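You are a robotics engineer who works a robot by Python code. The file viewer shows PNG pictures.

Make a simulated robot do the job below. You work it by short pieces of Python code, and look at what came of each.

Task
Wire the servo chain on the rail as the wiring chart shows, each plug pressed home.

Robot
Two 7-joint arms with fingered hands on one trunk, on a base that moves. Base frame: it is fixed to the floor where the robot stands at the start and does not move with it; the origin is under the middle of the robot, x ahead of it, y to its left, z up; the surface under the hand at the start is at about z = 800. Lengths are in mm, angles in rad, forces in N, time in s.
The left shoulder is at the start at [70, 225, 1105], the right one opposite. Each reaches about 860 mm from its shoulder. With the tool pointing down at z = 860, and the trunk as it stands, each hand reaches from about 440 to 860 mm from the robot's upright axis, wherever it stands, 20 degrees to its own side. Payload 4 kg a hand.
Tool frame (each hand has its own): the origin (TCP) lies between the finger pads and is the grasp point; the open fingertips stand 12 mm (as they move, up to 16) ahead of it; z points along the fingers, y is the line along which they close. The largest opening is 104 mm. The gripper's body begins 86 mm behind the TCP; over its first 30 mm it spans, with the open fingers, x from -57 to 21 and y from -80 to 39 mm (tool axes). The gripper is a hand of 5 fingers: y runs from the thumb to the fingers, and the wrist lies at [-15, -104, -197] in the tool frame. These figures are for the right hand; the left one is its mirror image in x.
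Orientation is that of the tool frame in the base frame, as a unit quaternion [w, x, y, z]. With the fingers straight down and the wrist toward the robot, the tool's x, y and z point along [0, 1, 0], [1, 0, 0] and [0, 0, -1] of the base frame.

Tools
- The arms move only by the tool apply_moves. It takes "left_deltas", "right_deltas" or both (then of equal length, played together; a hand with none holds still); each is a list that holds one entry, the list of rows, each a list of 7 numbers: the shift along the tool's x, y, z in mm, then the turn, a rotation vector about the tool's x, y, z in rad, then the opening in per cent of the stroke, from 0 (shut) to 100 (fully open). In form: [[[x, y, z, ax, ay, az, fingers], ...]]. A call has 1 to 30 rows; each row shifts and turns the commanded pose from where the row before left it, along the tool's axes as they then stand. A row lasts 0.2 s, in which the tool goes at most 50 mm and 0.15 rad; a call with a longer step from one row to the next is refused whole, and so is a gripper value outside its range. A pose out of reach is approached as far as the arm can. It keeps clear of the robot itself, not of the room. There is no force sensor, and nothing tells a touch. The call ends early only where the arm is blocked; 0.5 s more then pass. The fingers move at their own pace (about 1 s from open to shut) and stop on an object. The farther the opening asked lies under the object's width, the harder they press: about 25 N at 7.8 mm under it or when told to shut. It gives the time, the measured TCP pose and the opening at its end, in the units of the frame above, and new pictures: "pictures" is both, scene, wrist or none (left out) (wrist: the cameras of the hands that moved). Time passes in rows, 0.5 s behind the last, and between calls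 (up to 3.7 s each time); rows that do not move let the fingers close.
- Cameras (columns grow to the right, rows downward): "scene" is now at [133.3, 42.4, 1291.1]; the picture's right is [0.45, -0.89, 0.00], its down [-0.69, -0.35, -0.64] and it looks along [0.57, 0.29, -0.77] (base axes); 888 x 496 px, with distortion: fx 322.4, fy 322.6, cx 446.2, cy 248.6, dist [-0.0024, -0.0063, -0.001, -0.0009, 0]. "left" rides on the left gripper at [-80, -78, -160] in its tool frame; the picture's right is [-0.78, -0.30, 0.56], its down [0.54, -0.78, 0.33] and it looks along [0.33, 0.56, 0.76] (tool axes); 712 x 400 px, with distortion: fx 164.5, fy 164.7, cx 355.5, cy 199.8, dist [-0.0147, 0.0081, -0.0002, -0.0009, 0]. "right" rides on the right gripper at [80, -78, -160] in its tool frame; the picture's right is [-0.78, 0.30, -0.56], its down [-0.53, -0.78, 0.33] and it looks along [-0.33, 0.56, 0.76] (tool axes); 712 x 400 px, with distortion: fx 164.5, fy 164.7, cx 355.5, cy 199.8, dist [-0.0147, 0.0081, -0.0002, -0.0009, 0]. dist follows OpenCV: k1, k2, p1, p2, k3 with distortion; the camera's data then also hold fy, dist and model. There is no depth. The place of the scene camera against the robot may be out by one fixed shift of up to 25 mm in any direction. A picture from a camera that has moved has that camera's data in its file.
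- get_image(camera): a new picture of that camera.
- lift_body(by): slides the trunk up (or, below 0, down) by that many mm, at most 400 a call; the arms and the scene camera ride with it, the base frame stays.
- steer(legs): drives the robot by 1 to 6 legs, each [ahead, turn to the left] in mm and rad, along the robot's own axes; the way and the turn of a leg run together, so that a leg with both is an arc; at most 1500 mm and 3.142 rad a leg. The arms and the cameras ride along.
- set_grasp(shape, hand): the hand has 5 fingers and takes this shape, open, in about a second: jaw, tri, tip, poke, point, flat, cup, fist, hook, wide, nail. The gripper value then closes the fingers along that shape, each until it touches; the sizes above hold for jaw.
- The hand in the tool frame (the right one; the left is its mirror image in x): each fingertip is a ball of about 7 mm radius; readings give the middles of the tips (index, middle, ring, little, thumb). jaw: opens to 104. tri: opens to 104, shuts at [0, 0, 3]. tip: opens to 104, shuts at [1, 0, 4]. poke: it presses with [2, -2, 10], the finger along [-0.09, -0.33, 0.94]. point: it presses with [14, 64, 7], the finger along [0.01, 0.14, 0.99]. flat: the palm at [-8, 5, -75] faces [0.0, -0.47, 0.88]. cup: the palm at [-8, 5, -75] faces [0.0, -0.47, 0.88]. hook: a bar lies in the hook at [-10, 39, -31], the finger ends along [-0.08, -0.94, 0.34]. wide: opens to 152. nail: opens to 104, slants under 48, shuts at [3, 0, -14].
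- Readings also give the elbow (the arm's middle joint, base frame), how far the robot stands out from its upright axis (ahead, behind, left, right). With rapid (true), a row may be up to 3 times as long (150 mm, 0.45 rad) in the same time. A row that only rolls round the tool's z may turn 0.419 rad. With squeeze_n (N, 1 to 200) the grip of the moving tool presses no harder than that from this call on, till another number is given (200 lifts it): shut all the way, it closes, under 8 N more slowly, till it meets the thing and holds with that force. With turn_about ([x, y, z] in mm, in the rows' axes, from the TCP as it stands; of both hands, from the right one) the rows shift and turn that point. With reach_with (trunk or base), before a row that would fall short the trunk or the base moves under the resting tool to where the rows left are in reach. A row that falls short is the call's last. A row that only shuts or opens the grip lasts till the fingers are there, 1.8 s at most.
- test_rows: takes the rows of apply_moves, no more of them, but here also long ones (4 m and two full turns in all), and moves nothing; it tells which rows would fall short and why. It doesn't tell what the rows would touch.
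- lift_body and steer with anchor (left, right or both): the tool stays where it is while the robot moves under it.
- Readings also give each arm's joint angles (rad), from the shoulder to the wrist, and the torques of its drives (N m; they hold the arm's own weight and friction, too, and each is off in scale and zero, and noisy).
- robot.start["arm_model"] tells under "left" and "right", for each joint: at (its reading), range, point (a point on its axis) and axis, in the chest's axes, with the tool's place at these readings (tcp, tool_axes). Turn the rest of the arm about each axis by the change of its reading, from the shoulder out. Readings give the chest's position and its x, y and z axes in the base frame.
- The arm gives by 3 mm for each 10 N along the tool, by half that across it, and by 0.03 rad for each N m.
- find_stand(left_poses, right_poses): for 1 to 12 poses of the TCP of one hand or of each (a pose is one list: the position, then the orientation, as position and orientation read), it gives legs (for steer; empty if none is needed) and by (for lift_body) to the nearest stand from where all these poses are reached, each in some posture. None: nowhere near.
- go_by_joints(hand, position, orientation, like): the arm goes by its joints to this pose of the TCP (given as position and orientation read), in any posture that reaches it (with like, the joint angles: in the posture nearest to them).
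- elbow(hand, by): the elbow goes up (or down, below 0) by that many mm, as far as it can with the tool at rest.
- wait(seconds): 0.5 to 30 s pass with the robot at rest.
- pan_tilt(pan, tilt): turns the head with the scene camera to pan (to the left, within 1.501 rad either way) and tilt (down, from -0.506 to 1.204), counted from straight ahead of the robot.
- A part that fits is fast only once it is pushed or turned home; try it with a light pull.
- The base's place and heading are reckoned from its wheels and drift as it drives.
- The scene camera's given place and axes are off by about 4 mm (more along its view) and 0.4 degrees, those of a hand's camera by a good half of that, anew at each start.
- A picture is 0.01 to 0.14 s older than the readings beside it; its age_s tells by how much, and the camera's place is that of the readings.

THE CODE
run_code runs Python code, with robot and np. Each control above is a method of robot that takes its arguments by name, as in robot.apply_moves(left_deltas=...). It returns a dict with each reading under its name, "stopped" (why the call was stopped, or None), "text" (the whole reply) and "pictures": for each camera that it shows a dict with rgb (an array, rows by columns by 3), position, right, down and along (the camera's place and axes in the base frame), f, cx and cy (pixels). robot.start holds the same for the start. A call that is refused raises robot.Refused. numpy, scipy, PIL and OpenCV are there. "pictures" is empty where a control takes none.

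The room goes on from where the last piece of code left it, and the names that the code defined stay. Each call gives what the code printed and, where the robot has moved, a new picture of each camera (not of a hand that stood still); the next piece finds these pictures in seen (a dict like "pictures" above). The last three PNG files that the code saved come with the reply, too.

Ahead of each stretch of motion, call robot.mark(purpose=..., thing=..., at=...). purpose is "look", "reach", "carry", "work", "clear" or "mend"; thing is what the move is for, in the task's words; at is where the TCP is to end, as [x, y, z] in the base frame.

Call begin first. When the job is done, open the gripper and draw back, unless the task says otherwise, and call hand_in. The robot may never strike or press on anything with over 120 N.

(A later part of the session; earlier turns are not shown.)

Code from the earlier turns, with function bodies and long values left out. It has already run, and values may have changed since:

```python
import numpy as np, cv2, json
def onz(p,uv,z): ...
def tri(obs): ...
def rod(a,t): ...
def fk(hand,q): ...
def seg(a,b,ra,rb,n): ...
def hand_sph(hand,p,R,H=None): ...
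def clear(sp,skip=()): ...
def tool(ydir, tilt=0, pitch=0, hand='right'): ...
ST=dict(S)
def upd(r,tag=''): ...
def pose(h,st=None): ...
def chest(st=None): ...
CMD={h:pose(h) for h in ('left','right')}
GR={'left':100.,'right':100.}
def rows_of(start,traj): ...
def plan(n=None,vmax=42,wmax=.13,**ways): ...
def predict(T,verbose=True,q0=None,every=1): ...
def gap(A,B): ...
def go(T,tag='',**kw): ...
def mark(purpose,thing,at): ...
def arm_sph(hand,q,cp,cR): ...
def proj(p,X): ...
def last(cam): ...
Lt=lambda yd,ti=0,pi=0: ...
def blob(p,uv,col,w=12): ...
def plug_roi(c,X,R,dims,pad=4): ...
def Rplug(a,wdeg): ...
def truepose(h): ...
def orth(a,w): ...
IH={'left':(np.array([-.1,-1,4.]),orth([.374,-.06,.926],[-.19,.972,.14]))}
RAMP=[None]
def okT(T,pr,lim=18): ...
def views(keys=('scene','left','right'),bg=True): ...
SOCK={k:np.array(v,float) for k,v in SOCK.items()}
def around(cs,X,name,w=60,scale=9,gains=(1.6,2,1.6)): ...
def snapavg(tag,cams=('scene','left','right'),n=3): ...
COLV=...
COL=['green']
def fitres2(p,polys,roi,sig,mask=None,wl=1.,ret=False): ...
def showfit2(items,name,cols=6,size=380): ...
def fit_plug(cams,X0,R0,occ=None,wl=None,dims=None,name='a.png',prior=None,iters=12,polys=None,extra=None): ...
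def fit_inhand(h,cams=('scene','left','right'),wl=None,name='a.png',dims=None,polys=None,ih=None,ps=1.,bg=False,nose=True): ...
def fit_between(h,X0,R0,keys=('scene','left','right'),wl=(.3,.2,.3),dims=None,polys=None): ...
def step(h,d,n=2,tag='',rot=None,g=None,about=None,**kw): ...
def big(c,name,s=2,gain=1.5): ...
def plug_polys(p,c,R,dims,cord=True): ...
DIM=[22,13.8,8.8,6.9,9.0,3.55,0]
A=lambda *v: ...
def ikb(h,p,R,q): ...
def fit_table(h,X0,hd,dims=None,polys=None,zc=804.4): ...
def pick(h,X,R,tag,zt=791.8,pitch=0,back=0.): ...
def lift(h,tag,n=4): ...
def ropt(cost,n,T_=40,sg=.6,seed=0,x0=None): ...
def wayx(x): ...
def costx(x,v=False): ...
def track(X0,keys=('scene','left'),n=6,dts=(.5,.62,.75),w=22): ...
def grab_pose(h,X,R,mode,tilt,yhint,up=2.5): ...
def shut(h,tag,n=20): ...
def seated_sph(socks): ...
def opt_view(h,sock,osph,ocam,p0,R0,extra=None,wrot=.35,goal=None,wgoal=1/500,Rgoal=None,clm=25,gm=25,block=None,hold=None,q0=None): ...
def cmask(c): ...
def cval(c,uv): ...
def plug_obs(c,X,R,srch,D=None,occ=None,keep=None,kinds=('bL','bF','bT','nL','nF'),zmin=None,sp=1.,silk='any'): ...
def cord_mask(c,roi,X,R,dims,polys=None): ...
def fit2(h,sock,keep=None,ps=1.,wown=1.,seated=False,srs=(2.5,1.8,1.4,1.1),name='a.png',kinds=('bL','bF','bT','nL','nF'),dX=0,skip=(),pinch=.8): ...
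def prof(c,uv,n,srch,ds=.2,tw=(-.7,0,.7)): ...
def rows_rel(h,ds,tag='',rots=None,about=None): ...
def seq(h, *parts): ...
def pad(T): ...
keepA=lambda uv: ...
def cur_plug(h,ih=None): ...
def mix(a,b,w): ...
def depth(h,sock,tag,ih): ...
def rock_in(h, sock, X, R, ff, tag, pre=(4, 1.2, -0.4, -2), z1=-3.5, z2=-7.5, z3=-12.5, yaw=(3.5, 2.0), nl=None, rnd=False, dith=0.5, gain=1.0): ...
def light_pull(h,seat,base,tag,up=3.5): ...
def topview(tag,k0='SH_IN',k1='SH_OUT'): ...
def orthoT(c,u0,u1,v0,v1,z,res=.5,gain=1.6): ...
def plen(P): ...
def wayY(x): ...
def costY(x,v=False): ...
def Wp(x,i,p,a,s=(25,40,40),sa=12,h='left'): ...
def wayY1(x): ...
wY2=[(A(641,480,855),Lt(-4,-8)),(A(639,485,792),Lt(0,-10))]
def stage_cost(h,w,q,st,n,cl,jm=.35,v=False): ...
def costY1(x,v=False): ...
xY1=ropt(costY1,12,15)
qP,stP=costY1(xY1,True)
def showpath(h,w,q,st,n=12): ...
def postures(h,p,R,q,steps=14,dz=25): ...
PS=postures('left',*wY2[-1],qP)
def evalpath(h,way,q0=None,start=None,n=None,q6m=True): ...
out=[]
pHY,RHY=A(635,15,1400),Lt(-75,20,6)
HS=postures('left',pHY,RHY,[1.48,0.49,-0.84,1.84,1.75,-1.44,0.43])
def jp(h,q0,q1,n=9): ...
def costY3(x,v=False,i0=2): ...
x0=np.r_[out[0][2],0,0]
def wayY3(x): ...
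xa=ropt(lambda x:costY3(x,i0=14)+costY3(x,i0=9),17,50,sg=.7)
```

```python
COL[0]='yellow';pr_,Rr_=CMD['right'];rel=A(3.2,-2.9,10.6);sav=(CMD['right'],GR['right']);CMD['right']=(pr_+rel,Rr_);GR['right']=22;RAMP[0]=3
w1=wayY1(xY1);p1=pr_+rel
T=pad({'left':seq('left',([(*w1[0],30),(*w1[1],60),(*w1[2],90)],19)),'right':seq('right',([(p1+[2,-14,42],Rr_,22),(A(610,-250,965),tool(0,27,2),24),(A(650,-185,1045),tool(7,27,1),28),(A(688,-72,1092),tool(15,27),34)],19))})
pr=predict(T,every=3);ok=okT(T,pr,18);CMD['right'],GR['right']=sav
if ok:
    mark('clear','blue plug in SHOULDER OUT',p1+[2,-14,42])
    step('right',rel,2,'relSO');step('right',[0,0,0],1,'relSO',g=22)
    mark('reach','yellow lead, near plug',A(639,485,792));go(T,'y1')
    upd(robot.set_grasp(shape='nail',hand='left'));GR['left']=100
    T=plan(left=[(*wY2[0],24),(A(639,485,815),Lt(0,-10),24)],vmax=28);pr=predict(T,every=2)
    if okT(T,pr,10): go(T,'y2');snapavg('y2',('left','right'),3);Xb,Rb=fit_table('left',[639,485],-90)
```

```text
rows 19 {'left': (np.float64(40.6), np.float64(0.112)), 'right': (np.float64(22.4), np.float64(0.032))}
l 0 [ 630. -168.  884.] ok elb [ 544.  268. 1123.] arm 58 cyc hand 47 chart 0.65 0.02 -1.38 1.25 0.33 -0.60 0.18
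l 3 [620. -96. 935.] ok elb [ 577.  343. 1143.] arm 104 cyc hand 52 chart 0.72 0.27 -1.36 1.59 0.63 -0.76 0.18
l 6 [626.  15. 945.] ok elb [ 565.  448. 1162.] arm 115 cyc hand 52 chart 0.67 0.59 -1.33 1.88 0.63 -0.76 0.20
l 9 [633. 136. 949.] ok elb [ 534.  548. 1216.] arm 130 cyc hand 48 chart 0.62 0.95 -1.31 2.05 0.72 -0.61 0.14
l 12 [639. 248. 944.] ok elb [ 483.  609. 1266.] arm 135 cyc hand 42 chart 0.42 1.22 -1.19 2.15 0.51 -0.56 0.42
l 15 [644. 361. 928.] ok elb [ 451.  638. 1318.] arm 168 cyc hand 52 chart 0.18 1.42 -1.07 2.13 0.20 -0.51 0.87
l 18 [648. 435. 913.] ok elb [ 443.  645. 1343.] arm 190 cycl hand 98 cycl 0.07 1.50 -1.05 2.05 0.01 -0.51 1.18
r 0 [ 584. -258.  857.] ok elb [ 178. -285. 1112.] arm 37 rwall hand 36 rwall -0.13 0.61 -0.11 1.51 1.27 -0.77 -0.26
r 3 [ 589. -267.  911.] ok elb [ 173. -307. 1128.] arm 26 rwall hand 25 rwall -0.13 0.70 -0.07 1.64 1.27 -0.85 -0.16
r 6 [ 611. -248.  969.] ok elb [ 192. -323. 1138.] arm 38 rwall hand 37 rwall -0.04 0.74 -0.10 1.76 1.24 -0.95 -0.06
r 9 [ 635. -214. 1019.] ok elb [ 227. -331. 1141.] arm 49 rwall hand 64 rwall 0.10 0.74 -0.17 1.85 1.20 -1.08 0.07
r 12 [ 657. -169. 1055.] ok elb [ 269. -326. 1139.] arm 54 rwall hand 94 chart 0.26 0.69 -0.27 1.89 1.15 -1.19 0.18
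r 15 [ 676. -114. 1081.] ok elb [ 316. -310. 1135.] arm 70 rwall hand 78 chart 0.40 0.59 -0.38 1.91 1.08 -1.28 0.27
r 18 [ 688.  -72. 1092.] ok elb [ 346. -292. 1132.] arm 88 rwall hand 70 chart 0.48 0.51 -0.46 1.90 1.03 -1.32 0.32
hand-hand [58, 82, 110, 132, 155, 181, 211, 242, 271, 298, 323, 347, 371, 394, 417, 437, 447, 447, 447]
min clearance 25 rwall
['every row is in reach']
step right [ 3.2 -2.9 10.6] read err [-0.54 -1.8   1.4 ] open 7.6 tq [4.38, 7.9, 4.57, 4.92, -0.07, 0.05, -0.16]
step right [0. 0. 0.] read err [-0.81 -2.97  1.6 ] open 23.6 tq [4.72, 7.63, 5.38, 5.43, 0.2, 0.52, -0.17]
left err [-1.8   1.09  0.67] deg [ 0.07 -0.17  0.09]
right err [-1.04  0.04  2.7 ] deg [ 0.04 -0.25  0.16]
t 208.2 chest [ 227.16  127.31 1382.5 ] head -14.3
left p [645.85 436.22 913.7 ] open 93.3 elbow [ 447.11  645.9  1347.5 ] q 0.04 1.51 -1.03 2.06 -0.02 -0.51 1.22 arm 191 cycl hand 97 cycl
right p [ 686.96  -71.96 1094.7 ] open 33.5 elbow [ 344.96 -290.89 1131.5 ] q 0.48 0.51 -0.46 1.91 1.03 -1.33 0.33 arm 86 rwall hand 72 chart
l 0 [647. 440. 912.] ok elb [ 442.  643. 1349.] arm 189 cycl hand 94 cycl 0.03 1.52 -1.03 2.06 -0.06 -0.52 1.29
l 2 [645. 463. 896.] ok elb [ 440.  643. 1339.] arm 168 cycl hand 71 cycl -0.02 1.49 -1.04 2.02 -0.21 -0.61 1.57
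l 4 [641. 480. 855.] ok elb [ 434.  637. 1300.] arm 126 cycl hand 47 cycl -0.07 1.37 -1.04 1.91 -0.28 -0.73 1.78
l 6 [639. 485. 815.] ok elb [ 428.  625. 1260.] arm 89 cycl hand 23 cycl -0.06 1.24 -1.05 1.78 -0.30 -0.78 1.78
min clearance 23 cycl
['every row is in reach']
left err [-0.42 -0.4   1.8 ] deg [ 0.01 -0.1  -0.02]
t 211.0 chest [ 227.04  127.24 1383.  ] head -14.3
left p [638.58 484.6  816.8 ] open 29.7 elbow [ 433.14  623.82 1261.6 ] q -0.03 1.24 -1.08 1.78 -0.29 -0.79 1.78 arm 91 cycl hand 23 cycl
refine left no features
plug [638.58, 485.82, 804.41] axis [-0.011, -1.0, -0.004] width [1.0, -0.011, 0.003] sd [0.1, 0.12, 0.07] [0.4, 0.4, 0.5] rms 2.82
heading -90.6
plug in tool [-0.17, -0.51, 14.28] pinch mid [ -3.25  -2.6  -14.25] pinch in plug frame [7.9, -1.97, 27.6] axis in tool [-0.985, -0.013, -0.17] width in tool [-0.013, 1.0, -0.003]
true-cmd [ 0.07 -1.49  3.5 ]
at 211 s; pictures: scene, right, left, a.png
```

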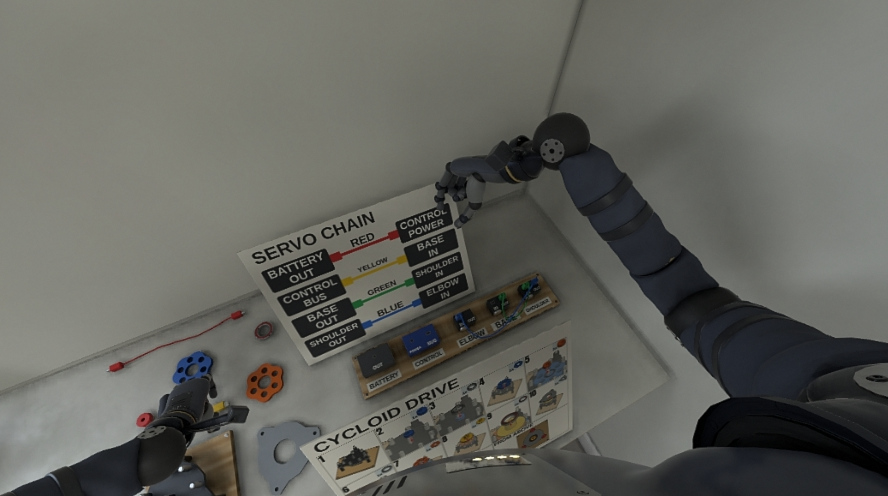

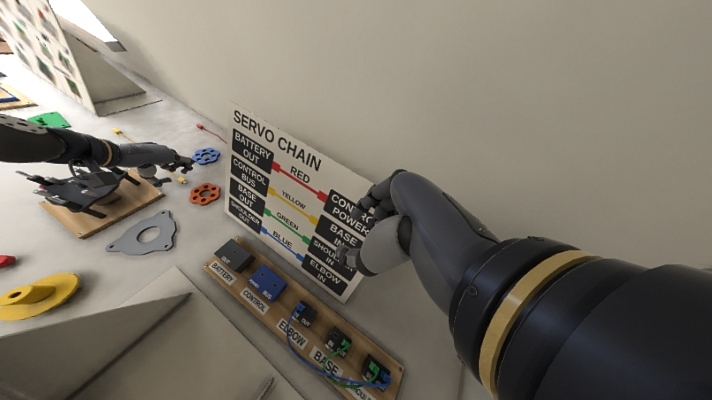

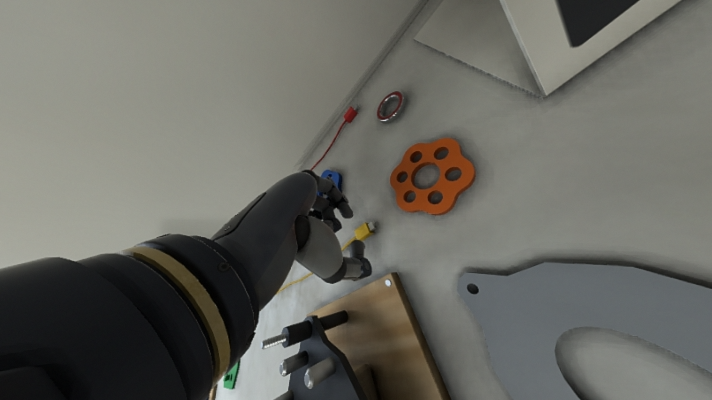

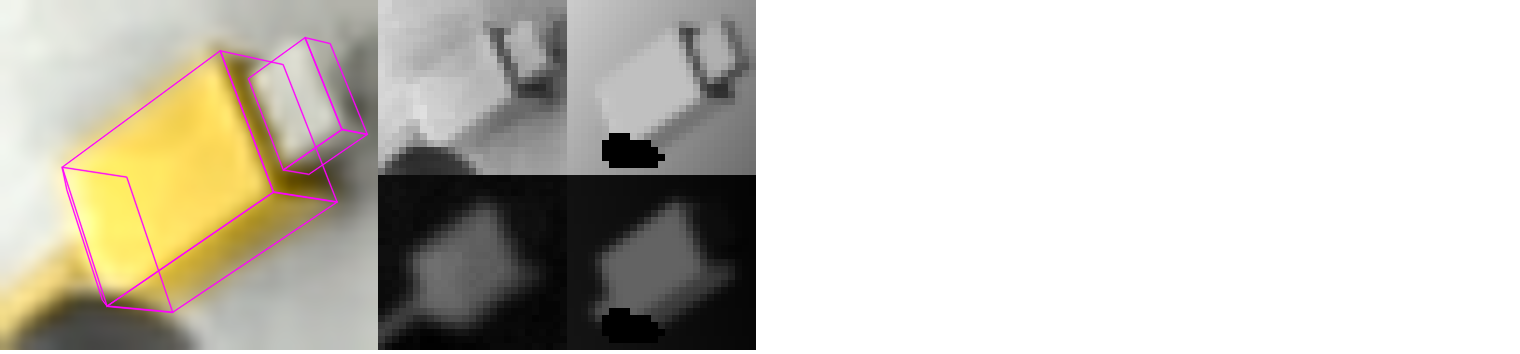

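```python
COLV['yellow']=A(.5,.5,-1)*.7;COLV['red']=A(1,-.5,-.5)
def pick(h,X,R,tag,zt=791.8,tilt=0,pitch=0,back=0.,off=None,yaw=None):
    pt,Rt=truepose(h);p0,R0=CMD[h];off=(pt-p0) if off is None else off;sx=2.6 if h=='right' else -2.6
    y=R[:,1]*np.sign(R[:,1]@R0[:,1]);Rg=tool(np.degrees(np.arctan2(y[1],y[0])) if yaw is None else yaw,tilt,pitch,h)
    pg=np.r_[X[:2]-R[:2,0]*back,zt+14.5]-Rg@[sx,-1.2,-14.5]-off
    tr=[(np.r_[pg[:2],pg[2]+dz],Rg,GR[h]) for dz in (13,5,1.5,0)]
    upd(robot.apply_moves(**{h+'_deltas':[rows_of(CMD[h],tr)]}),tag);CMD[h]=(pg,Rg);print('down',pose(h)[0],pg,ST[h+'_opening'])
    upd(robot.apply_moves(**{h+'_deltas':[[[0,0,0,0,0,0,0]]]},squeeze_n=5),tag);GR[h]=0;print('shut',ST[h+'_opening'],ST[h+'_fingertips'])
pick('left',Xb,Rb,'y3',tilt=-10,off=A(.07,-1.5,2.6))
mark('carry','yellow lead',A(635,15,1400));lift('left','y4')
snapavg('y4',('left','scene'),2);around(views(('scene','left'),bg=False),CMD['left'][0]+[0,0,14],'a.png')
```

```text
down [640.21 492.9  793.6 ] [639.77 492.38 789.87] 25.1
shut 15.7 [[-4.0, 13.1, -13.8], [8.9, -4.1, -47.3], [25.2, -6.5, -56.6], [36.0, -8.5, -61.9], [-3.5, -15.1, -15.0]]
step left [ 0.  0. 32.] read err [0.99 0.23 3.53] open 10.0 tq [3.32, 12.19, 3.08, 1.17, -0.3, -0.16, 0.1]
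10.0 [[-3.0, 12.0, -12.9], [8.9, -4.0, -53.1], [24.3, -7.0, -61.0], [36.4, -7.1, -65.5], [-3.0, -14.6, -15.3]]
at 214 s; pictures: scene, left, a.png
```

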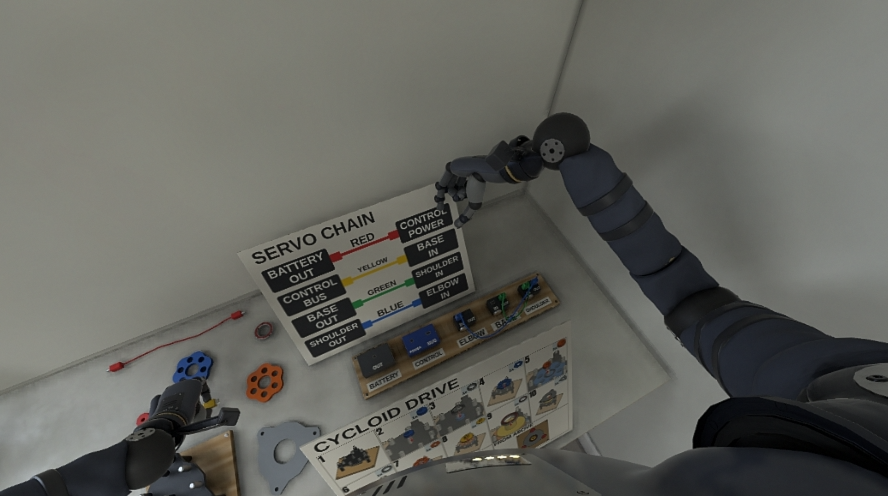

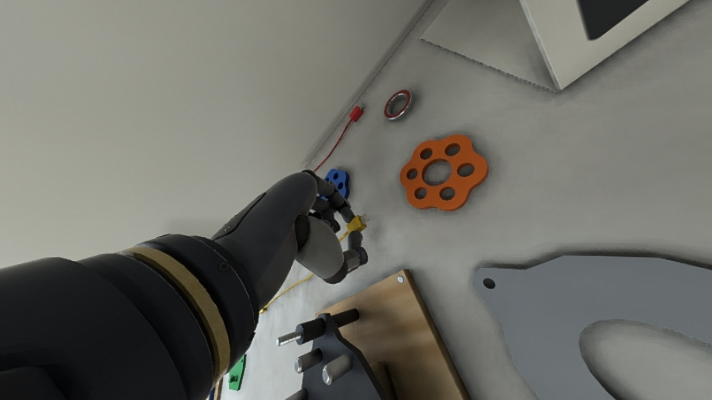

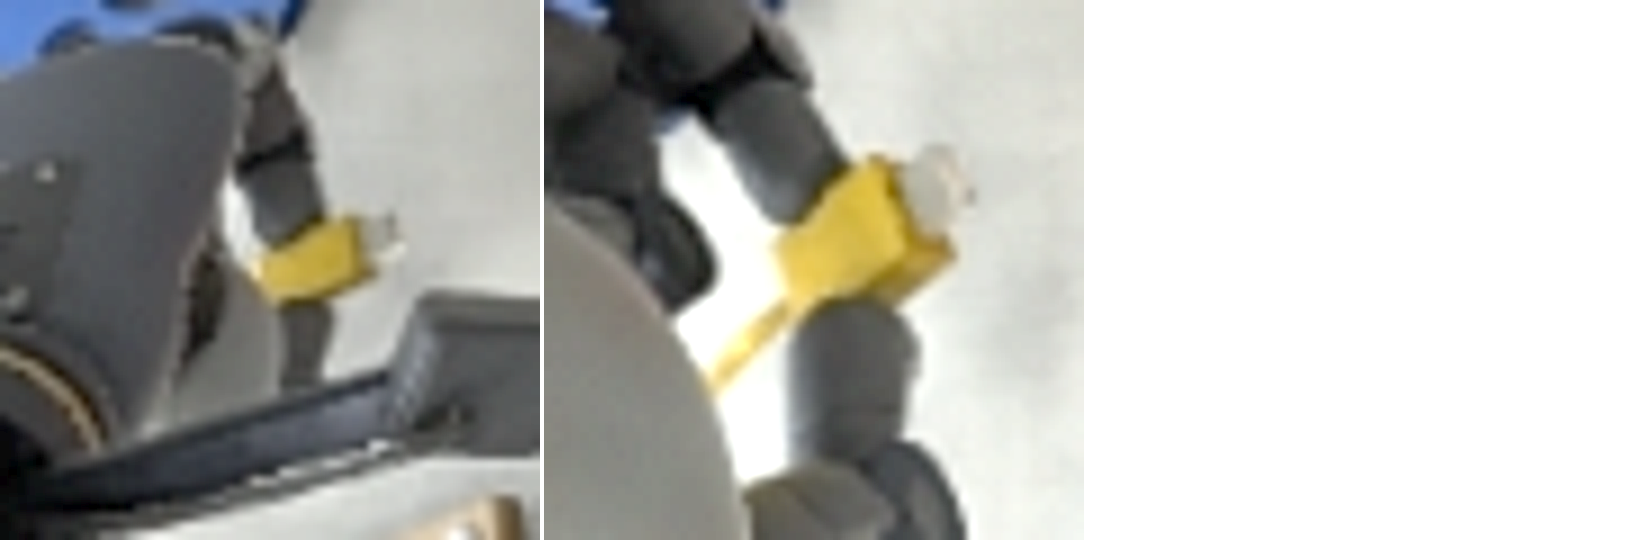

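```python
w3=wayY3(xa);w3[1]=(A(645,450,1140),w3[1][1]);w3[2]=(A(662,304,1282),w3[2][1]);w3[3]=(A(635,15,1400),Lt(-75,16,6));RAMP[0]=5
T=plan(left=[(p,R,0) for p,R in w3],vmax=36);pr=predict(T,every=3);print(len(T['left']))
rsp=np.r_[arm_sph('right',ST['right_joint angles'],*chest())[6:],hand_sph('right',*pose('right'))]
print([int(gap(rsp,seg(p+[40,15,-60],p+[45,15,-340],3,10,12))) for p,R,g in T['left']][-6:],[int(gap(rsp,x[1])) for x in pr['left']][-4:])
if okT(T,pr,20) and pr['left'][-1][0][5]<0 and pr['left'][-1][0][0]>0:
    go(T,'y5');upd(robot.wait(seconds=5));snapavg('y5',n=1)
```

```text
l 0 [640. 491. 827.] ok elb [ 435.  629. 1273.] arm 105 cycl hand 29 cycl -0.03 1.29 -1.07 1.81 -0.25 -0.78 1.75
l 3 [641. 483. 871.] ok elb [ 448.  630. 1287.] arm 164 cyc hand 60 cycl 0.09 1.32 -1.07 1.97 0.08 -1.04 1.47
l 6 [642. 472. 963.] ok elb [ 455.  639. 1336.] arm 198 cyc hand 98 cycl 0.26 1.46 -0.98 2.18 0.50 -1.22 1.16
l 9 [ 643.  462. 1068.] ok elb [ 450.  644. 1378.] arm 215 bwall hand 168 chart 0.45 1.58 -0.81 2.28 0.97 -1.41 0.85
l 12 [ 646.  446. 1152.] ok elb [ 458.  641. 1375.] arm 193 bwall hand 171 bwall 0.62 1.54 -0.64 2.26 1.28 -1.67 0.63
l 15 [ 653.  401. 1212.] ok elb [ 445.  645. 1395.] arm 216 bwall hand 169 bwall 0.73 1.60 -0.53 2.33 1.48 -1.54 0.51
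l 18 [ 661.  335. 1262.] ok elb [ 475.  635. 1368.] arm 231 bwall hand 166 bwall 0.84 1.47 -0.42 2.35 1.59 -1.53 0.46
l 21 [ 661.  264. 1306.] ok elb [ 549.  588. 1329.] arm 225 bwall hand 163 bwall 1.04 1.17 -0.43 2.30 1.63 -1.66 0.47
l 24 [ 656.  181. 1346.] ok elb [ 622.  511. 1326.] arm 204 bwall hand 164 bwall 1.24 0.86 -0.53 2.18 1.66 -1.72 0.51
l 27 [ 645.   85. 1380.] ok elb [ 665.  424. 1338.] arm 170 bwall hand 169 bwall 1.35 0.57 -0.63 2.01 1.64 -1.67 0.50
l 30 [ 636.   22. 1398.] ok elb [ 678.  368. 1346.] arm 157 bwall hand 175 bwall 1.40 0.41 -0.68 1.89 1.61 -1.61 0.46
l 31 [ 635.   15. 1400.] ok elb [ 679.  362. 1347.] arm 156 bwall hand 174 bwall 1.40 0.39 -0.69 1.87 1.61 -1.61 0.45
32
[183, 150, 124, 103, 89, 82] [149, 137, 129, 126]
min clearance 29 cycl
['every row is in reach']
left err [2.74 1.2  0.25] deg [ 0.11 -0.04 -0.1 ]
left err [ 1.62 -0.8  -0.5 ] deg [-0.1  -0.17  0.14]
t 222.3 chest [ 228.87  127.7  1383.  ] head -14.3
left p [ 636.62   14.2  1399.5 ] open 9.5 elbow [ 679.07  362.42 1348.9 ] q 1.41 0.40 -0.70 1.87 1.61 -1.59 0.45 arm 156 bwall hand 174 bwall
at 228 s; pictures: scene, left
```

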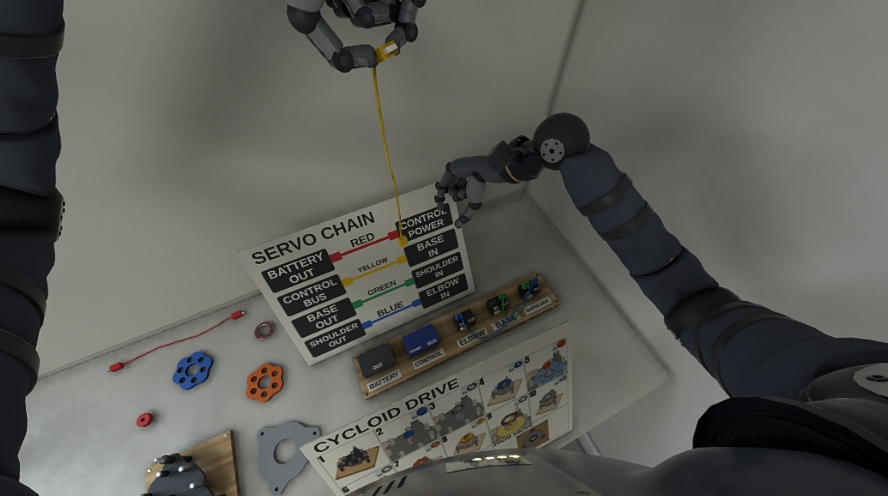

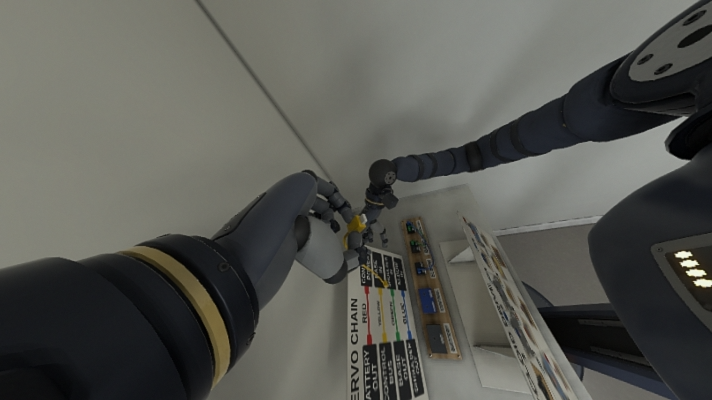

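```python
snapavg('y5b',n=3);cs=views(bg=False);Xg=onz(cs[0],(403,241),1075);print(Xg);around(cs,Xg,'b.png',w=70,scale=7);big(last('right')['p'],'a.png')
```

```text
[ 678.52   21.45 1075.  ]
at 228 s; pictures: b.png, a.png
```

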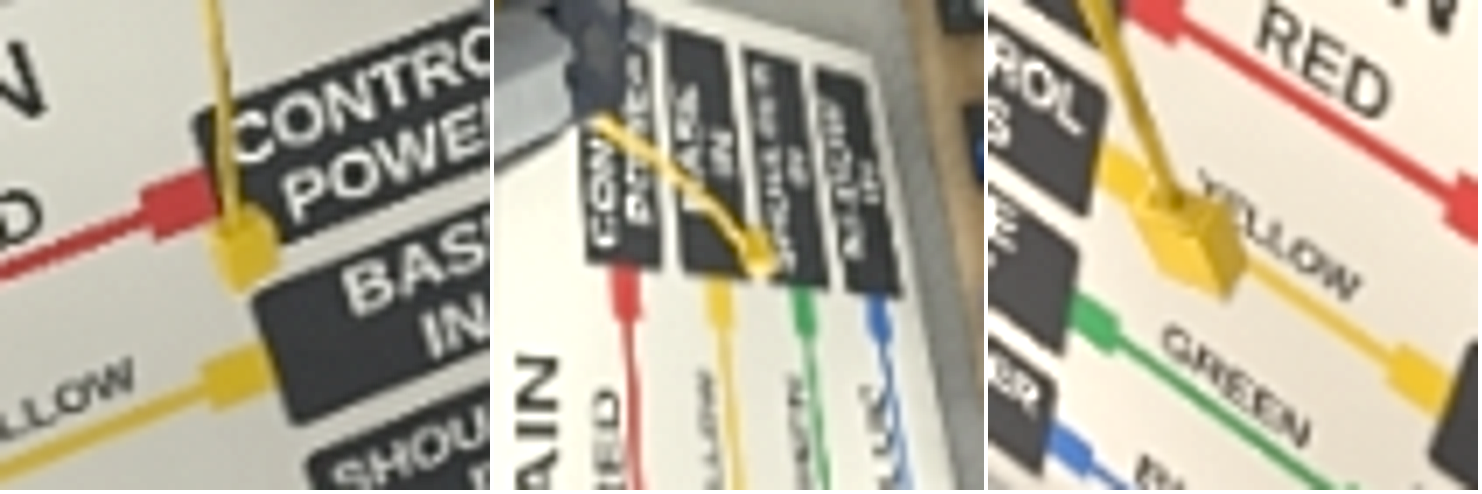

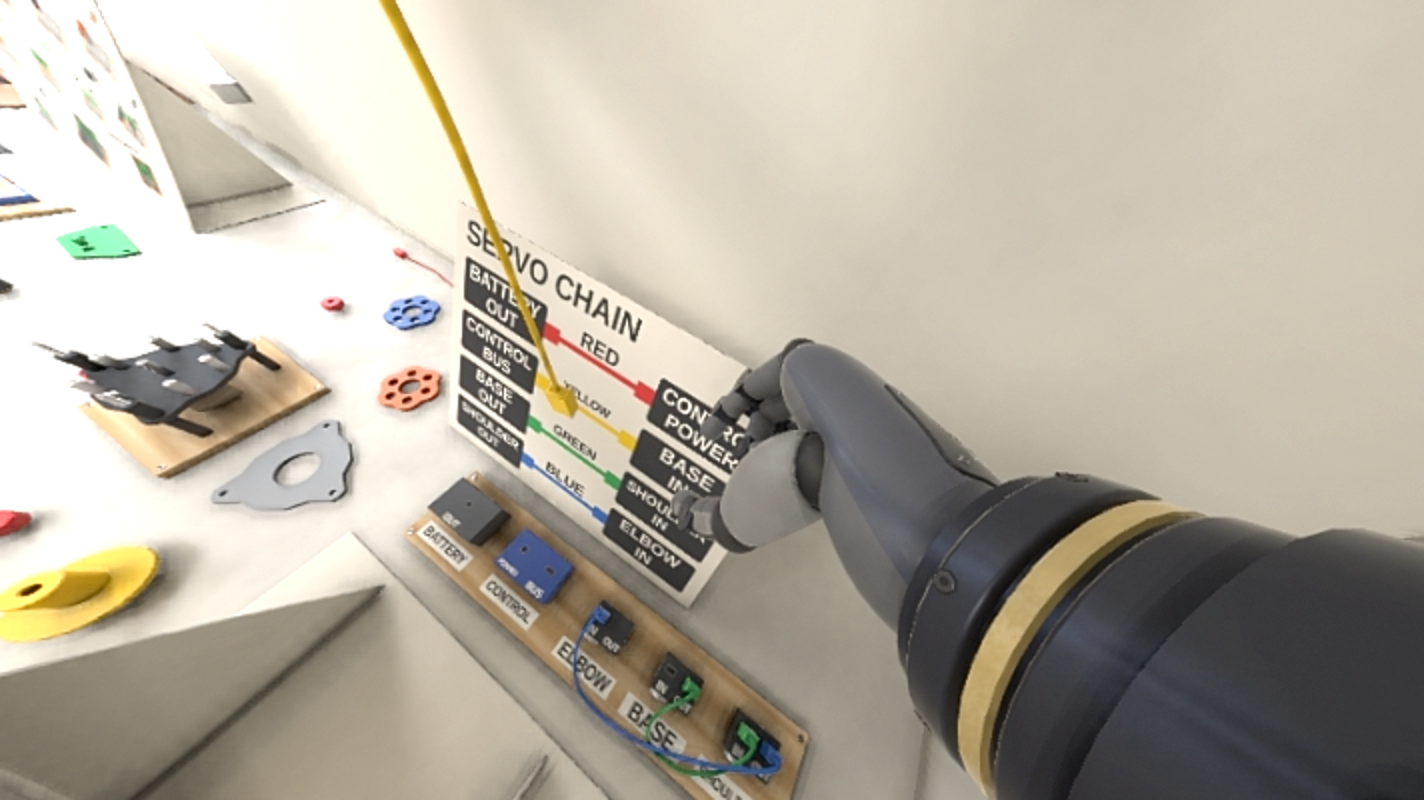

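```python
def hang_fit(X0,wdegs=(-90,-45,0,45),keys=('scene','left','right'),dims=None,polys=None,occ=None,ax=(0,0,-1),wl=None,w=6,bg=True):
    cs=views(keys,bg);pts=[blob(c,proj(c,X0),COL[0],w) for c in cs];X,e=tri(list(zip(cs,pts)));print('tri',X,e);best=None;P_=polys or plug_polys;D_=dims or DIM
    for wd in wdegs:
        Xf,Rf=fit_plug(cs,X,Rplug(ax,wd),occ=[occ]*len(cs),wl=wl or [.15]*len(cs),dims=dims,polys=polys,name=None,iters=6,prior=lambda X_,R:np.r_[(X_-X)/4,(R[:2,0]-np.array(ax)[:2])/.15])
        r=0
        for c in cs: roi=plug_roi(c,X,Rplug(ax,0),D_,4);r+=(fitres2(c,P_(c,Xf,Rf,D_),roi,.55,np.ones(roi[:1:-1],bool),.15)**2).sum()
        print('   start',wd,'cost %.0f'%r,'width deg %.1f'%np.degrees(np.arctan2(Rf[1,1],Rf[0,1])))
        if best is None or r<best[0]: best=(r,Xf,Rf)
    _,X,R=best
    showfit2([(c,P_(c,X,R,D_),plug_roi(c,X,R,D_,3),.55,np.ones(plug_roi(c,X,R,D_,3)[:1:-1],bool)) for c in cs],'a.png');return X,R
print(blob(cs[0],(403,241),'yellow',7));snapavg('y5c',n=3);print(blob(last('scene')['p'],(403,241),'yellow',7))
Xh,Rh=hang_fit(tri([(cs[0],(403,241)),(cs[2],(281,201))])[0],wdegs=(-95,-70,-45))
```

```text
[402.54 240.03]
[402.54 240.03]
tri [ 674.3    22.38 1085.89] [1.2  2.76 1.66]
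plug [673.21, 24.07, 1084.72] axis [-0.024, -0.003, -1.0] width [0.197, -0.98, -0.002] sd [0.07, 0.09, 0.19] [0.8, 0.4, 0.5] rms 3.82
   start -95 cost 40820 width deg -78.6
plug [673.24, 24.09, 1084.63] axis [-0.021, -0.003, -1.0] width [0.21, -0.978, -0.002] sd [0.08, 0.09, 0.19] [0.8, 0.4, 0.5] rms 3.82
   start -70 cost 40838 width deg -77.9
plug [673.22, 24.01, 1084.86] axis [-0.021, -0.021, -1.0] width [0.222, -0.975, 0.015] sd [0.08, 0.09, 0.17] [0.8, 0.5, 0.5] rms 3.83
   start -45 cost 40986 width deg -77.2
at 228 s; pictures: a.png
```

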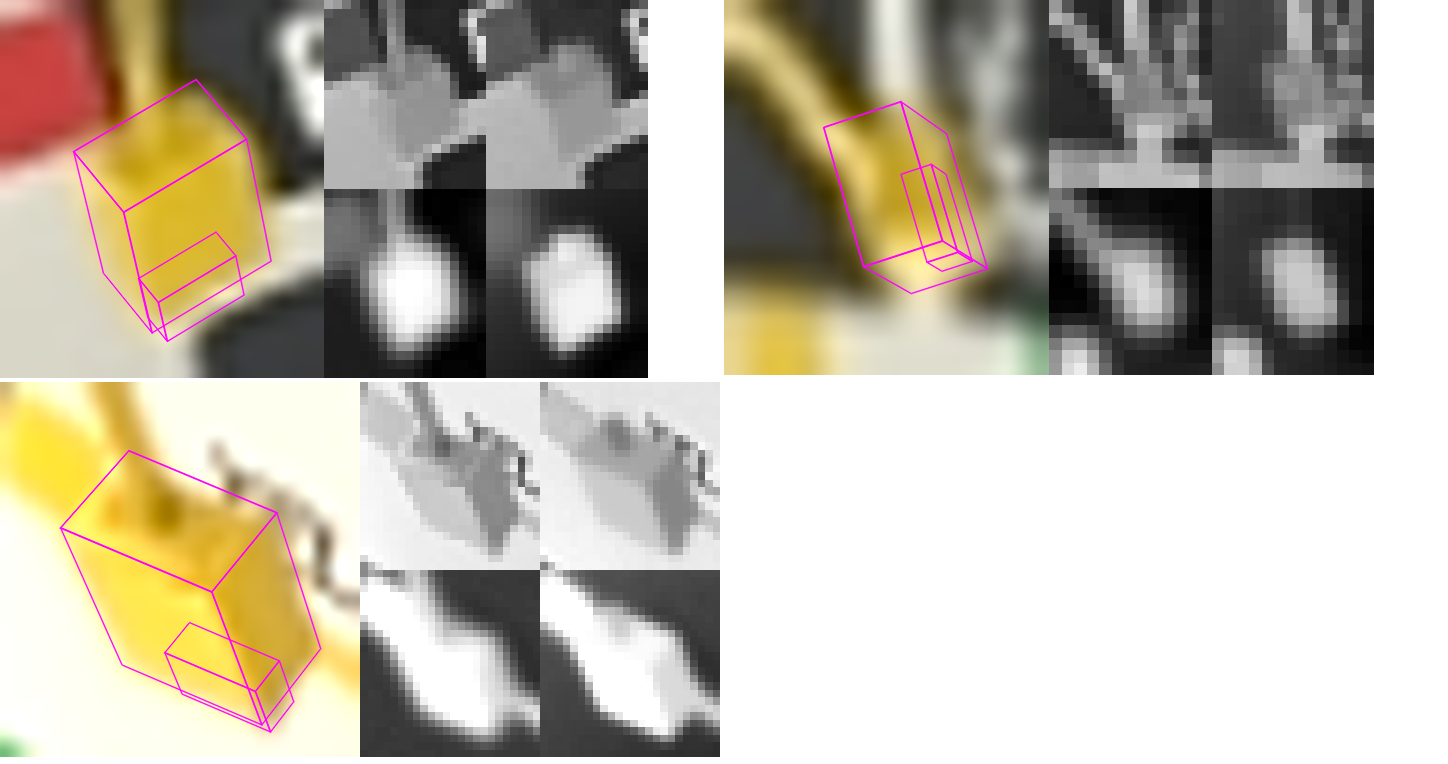

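```python
for ti in (22,25,28):
    R_=tool(-6,ti,2);p_=SOCK['BASE_IN']+[0,0,13.5]-R_@[.6,-.5,3];q_,ok_=ikb('right',p_,R_,[-0.1,0.5,-0.2,1.6,1.2,-0.7,-0.2])
    print(ti,ok_,q_,clear(hand_sph('right',p_,R_),('table','rail')),clear(arm_sph('right',q_,*chest())),gap(hand_sph('right',p_,R_),seg(SOCK['BASE_OUT'],SOCK['BASE_OUT']+[0,0,17],8,8,4)))
pG,RG=grab_pose('right',Xh,Rh,'t',26,12,up=3);off=truepose('right')[0]-CMD['right'][0];x0=np.cross(RG[:,1],Rh[:,0]);print('off',off,x0);RAMP[0]=3
T=plan(right=[(pG-off-x0*40+[0,0,2],RG,32),(pG-off,RG,28)],vmax=24);pr=predict(T,every=2)
if okT(T,pr):
    mark('reach','yellow lead, hanging plug',pG);go(T,'y6');snapavg('y6',n=3)
    Xh,Rh,ih_=fit_between('right',Xh,Rh,keys=('scene','left','right'),wl=(.1,0,.1))
```

```text
22 True [-0.23  0.43 -0.24  1.78  0.66 -0.72  0.13] (np.float64(23.97836059138018), 'cyc') (np.float64(11.458017481280855), 'cyc') 6.394992036562659
25 True [-0.22  0.46 -0.25  1.75  0.76 -0.69  0.1 ] (np.float64(32.509383811279235), 'cyc') (np.float64(20.784849915697954), 'cyc') 5.079038441133939
28 True [-0.22  0.47 -0.24  1.72  0.87 -0.67  0.04] (np.float64(35.589795568784645), 'cyc') (np.float64(29.324432787283477), 'cyc') 3.7686823149272612
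off [-0.36  0.13  0.31] [-0.2   0.98  0.  ]
r 0 [ 688.  -64. 1092.] ok elb [ 350. -290. 1130.] arm 90 rwall hand 71 chart 0.48 0.50 -0.47 1.92 1.00 -1.33 0.36
r 2 [ 684.  -24. 1092.] ok elb [ 361. -270. 1121.] arm 73 cyc hand 76 chart 0.48 0.43 -0.55 1.98 0.86 -1.37 0.50
r 4 [ 677.   15. 1090.] ok elb [ 369. -249. 1112.] arm 51 cyc hand 82 chart 0.48 0.36 -0.62 2.01 0.75 -1.39 0.59
r 5 [ 675.   22. 1090.] ok elb [ 370. -244. 1111.] arm 48 cyc hand 83 chart 0.48 0.34 -0.63 2.02 0.73 -1.39 0.60
min clearance 48 cyc
['every row is in reach']
right err [-0.77 -2.65  1.87] deg [ 0.13 -0.2   0.58]
t 229.5 chest [ 228.99  127.45 1383.  ] head -14.3
right p [ 673.89   19.6  1091.7 ] open 28.9 elbow [ 373.03 -244.68 1108.9 ] q 0.47 0.35 -0.63 2.02 0.74 -1.39 0.59 arm 48 cyc hand 84 chart
plug [672.84, 23.11, 1085.17] axis [-0.081, -0.046, -0.996] width [0.219, -0.975, 0.027] sd [0.18, 0.08, 0.39] [1.2, 0.6, 0.6] rms 3.98
plug in tool [-1.33, -0.07, 5.41] pinch mid [ 0.   -0.35  3.75] pinch in plug frame [-2.06, -0.4, 0.42] axis in tool [-0.467, -0.069, 0.882] width in tool [-0.884, 0.012, -0.467]
at 230 s; pictures: scene, right, a.png
```

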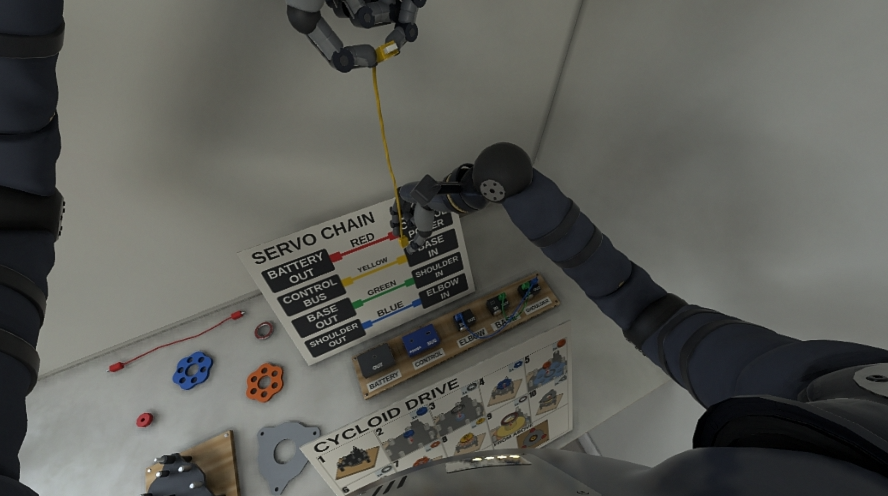

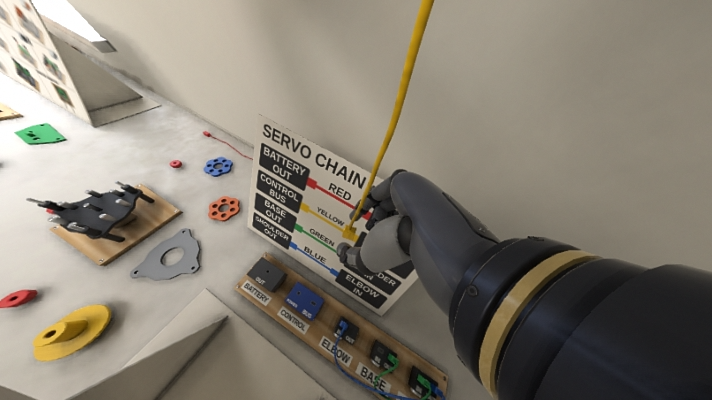

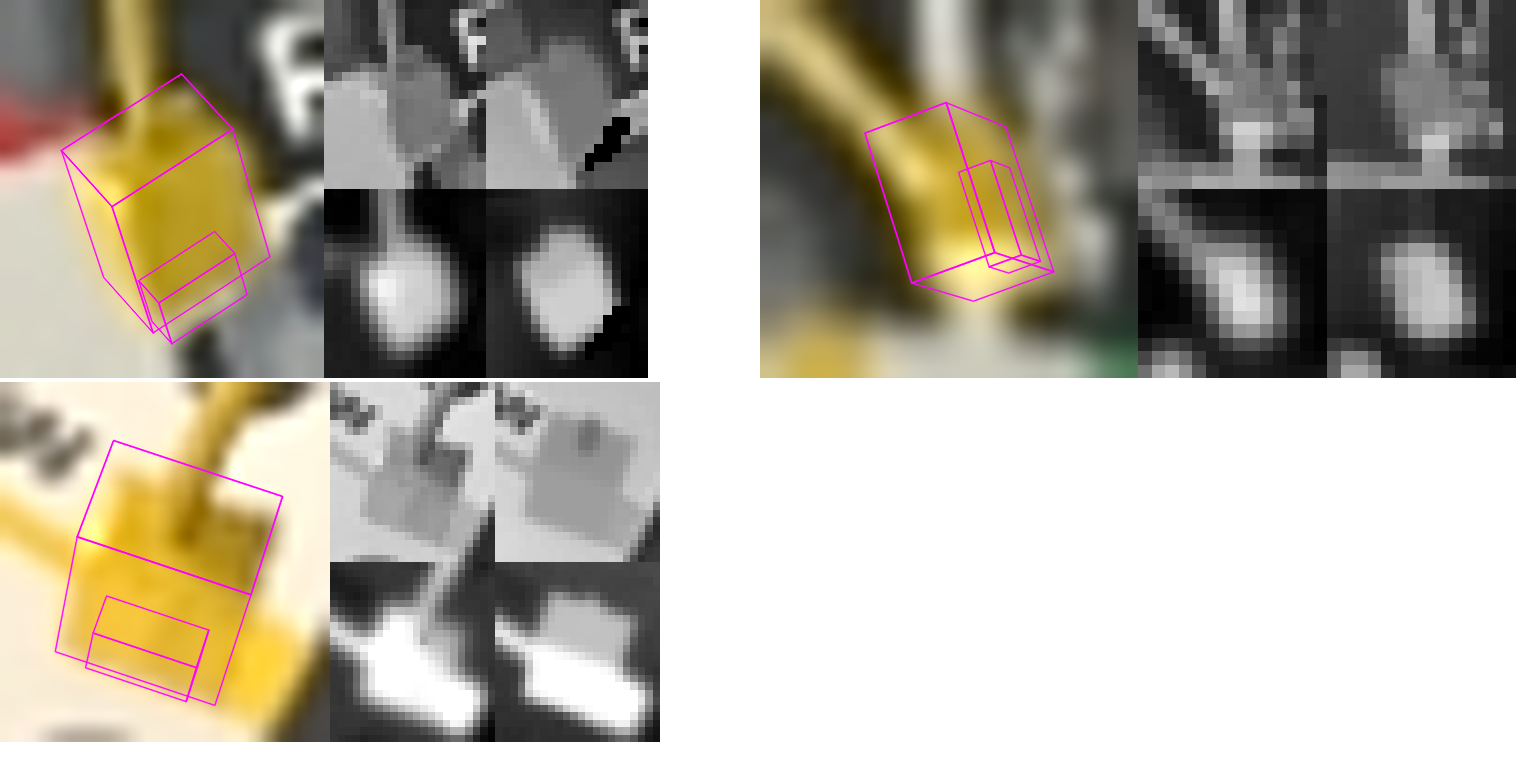

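```python
shut('right','y7');snapavg('y7',n=2)
Xh,Rh,IH['right']=fit_between('right',Xh,Rh,keys=('scene','left','right'),wl=(.1,0,.1))
RAMP[0]=4
T=plan(left=[(A(640,95,1385),Lt(-80,20,6),0),(A(655,135,1305),Lt(-86,25,6),0)],right=[(A(678,-12,1200),tool(6,27,6),0),(A(680,-30,1340),tool(0,26,14),0)],vmax=32);pr=predict(T,every=3)
print([int(np.linalg.norm(a[0]-b[0])) for a,b in zip(T['left'],T['right'])])
if okT(T,pr,22) and 0<ST['right_opening']<12:
    mark('carry','yellow lead',A(680,-30,1340));go(T,'y8');snapavg('y8',n=1)
```

```text
shut 4.1 [[2.6, 6.4, 4.5], [-8.9, -4.4, -53.3], [-24.7, -6.5, -60.0], [-35.8, -7.5, -65.6], [-3.6, -10.6, 2.3]]
plug [673.43, 21.82, 1083.1] axis [-0.138, 0.029, -0.99] width [0.024, -0.999, -0.032] sd [0.38, 0.18, 0.78] [2.0, 1.1, 1.0] rms 4.62
plug in tool [-3.23, 0.32, 6.64] pinch mid [-0.5 -2.1  3.4] pinch in plug frame [-3.76, -0.7, 3.03] axis in tool [-0.389, -0.109, 0.915] width in tool [-0.897, -0.182, -0.403]
l 0 [ 635.   21. 1400.] ok elb [ 678.  369. 1345.] arm 157 bwall hand 173 bwall 1.40 0.41 -0.69 1.88 1.63 -1.60 0.44
l 3 [ 637.   68. 1394.] ok elb [ 669.  405. 1329.] arm 156 bwall hand 158 bwall 1.33 0.52 -0.60 1.91 1.75 -1.63 0.36
l 6 [ 643.  109. 1373.] ok elb [ 654.  436. 1304.] arm 133 bwall hand 135 bwall 1.22 0.61 -0.53 1.91 1.85 -1.66 0.23
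l 9 [ 652.  132. 1323.] ok elb [ 633.  459. 1269.] arm 107 bwall hand 108 bwall 1.06 0.67 -0.51 1.90 1.89 -1.66 0.06
l 11 [ 655.  135. 1305.] ok elb [ 627.  462. 1259.] arm 99 bwall hand 101 bwall 1.01 0.67 -0.51 1.89 1.88 -1.65 0.01
r 0 [ 675.   20. 1097.] ok elb [ 370. -247. 1112.] arm 51 cyc hand 87 chart 0.48 0.35 -0.62 2.04 0.74 -1.40 0.61
r 3 [ 677.   -2. 1157.] ok elb [ 382. -260. 1126.] arm 72 cyc hand 127 chart 0.54 0.38 -0.54 2.14 0.78 -1.48 0.68
r 6 [ 679.  -19. 1240.] ok elb [ 417. -268. 1154.] arm 88 cyc hand 164 bwall 0.68 0.37 -0.45 2.23 0.81 -1.61 0.79
r 9 [ 680.  -29. 1318.] ok elb [ 461. -270. 1196.] arm 110 rwall hand 166 bwall 0.88 0.34 -0.40 2.26 0.85 -1.75 0.89
r 11 [ 680.  -30. 1340.] ok elb [ 473. -269. 1211.] arm 111 rwall hand 167 bwall 0.94 0.33 -0.39 2.25 0.85 -1.79 0.91
hand-hand [90, 82, 74, 73, 83, 91, 103, 122, 121, 117, 114, 114]
[306, 292, 273, 249, 228, 207, 188, 171, 162, 163, 167, 170]
min clearance 51 cyc
['every row is in reach']
left err [ 0.75  0.18 -0.2 ] deg [ 0.14 -0.2   0.07]
right err [-2.02 -3.11  2.2 ] deg [ 0.12 -0.18  0.22]
t 234.1 chest [ 229.03  127.23 1382.5 ] head -14.3
left p [ 655.75  135.18 1304.8 ] open 9.5 elbow [ 626.59  461.46 1260.8 ] q 1.02 0.67 -0.51 1.89 1.88 -1.66 0.01 arm 100 bwall hand 101 bwall
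right p [ 677.98  -33.11 1342.2 ] open 4.3 elbow [ 466.58 -283.32 1214.1 ] q 0.95 0.37 -0.41 2.25 0.88 -1.74 0.94 arm 97 rwall hand 169 bwall
at 234 s; pictures: scene, right, left, a.png
```

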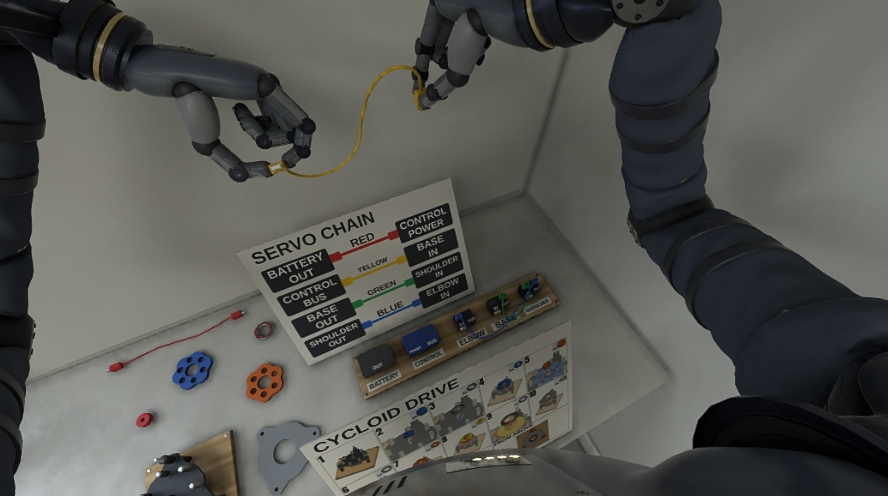

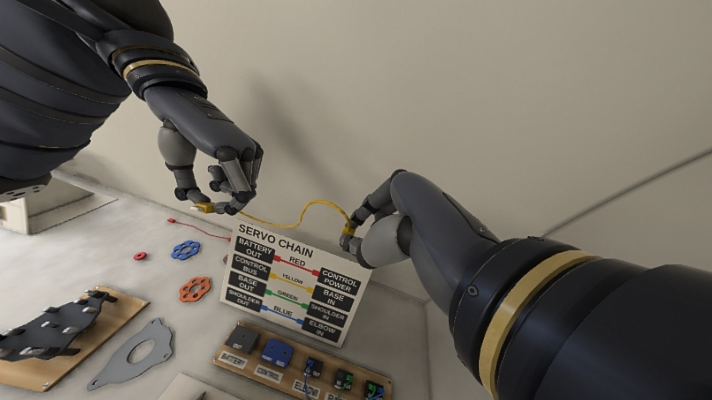

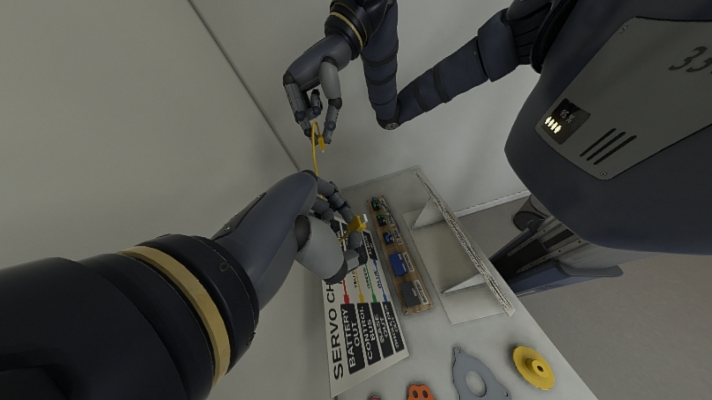

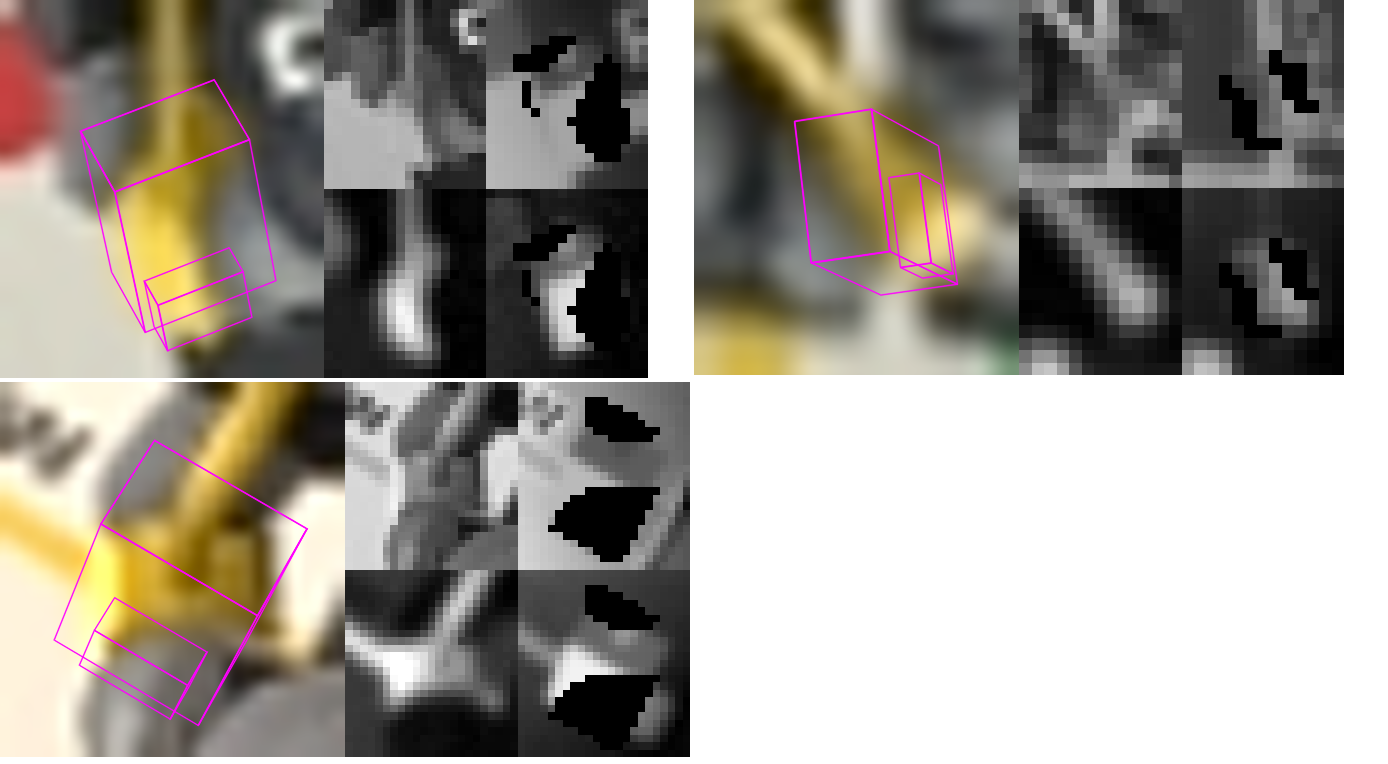

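```python
snapavg('y8b',n=4);print(ST['right_fingertips'],ST['right_opening']);cs=views(bg=False);pt,Rt=truepose('right')
around(cs,pt+Rt@[0,-2,5],'b.png',w=44,scale=11,gains=(1.9,2.2,1.7))
best=None
for yw in (0,15,30):
    ih=(A(-1,-2,5.5),rod(A(-.467,-.05,.882),np.radians(-yw))@orth([-.467,-.05,.882],[-.884,.012,-.467]));print(yw,ih[1][:,1])
    IH['right']=fit_inhand('right',ih=ih,ps=2,nose=False,wl=[.2,.2,.1],name='a%d.png'%yw)
```

```text
[[1.2, 5.4, 4.6], [-8.9, -2.9, -58.3], [-26.2, -4.4, -66.1], [-36.5, -5.2, -70.2], [1.1, -12.1, 1.7]] 4.3
0 [-0.88  0.01 -0.47]
plug [674.84, -30.48, 1334.54] axis [0.175, -0.053, -0.983] width [0.032, -0.998, 0.059] sd [0.12, 0.07, 0.12] [1.0, 0.5, 0.4] rms 3.87
plug in tool [-0.62, -4.37, 5.39] pinch mid [ 1.15 -3.35  3.15] pinch in plug frame [-2.89, -0.41, -0.84] axis in tool [-0.488, -0.07, 0.87] width in tool [-0.873, 0.042, -0.486]
15 [-0.86  0.27 -0.44]
plug [674.85, -30.47, 1334.53] axis [0.176, -0.052, -0.983] width [0.033, -0.998, 0.059] sd [0.11, 0.07, 0.11] [1.0, 0.5, 0.4] rms 3.85
plug in tool [-0.62, -4.36, 5.42] pinch mid [ 1.15 -3.35  3.15] pinch in plug frame [-2.9, -0.4, -0.83] axis in tool [-0.488, -0.069, 0.87] width in tool [-0.873, 0.043, -0.486]
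30 [-0.77  0.51 -0.38]
plug [676.77, -31.07, 1334.05] axis [0.148, -0.04, -0.988] width [0.3, -0.95, 0.083] sd [0.19, 0.08, 0.14] [1.6, 0.6, 0.5] rms 4.12
plug in tool [-1.57, -2.62, 5.98] pinch mid [ 1.15 -3.35  3.15] pinch in plug frame [-3.7, -1.32, 0.72] axis in tool [-0.475, -0.098, 0.874] width in tool [-0.85, 0.308, -0.428]
at 234 s; pictures: a0.png, a15.png, a30.png
```

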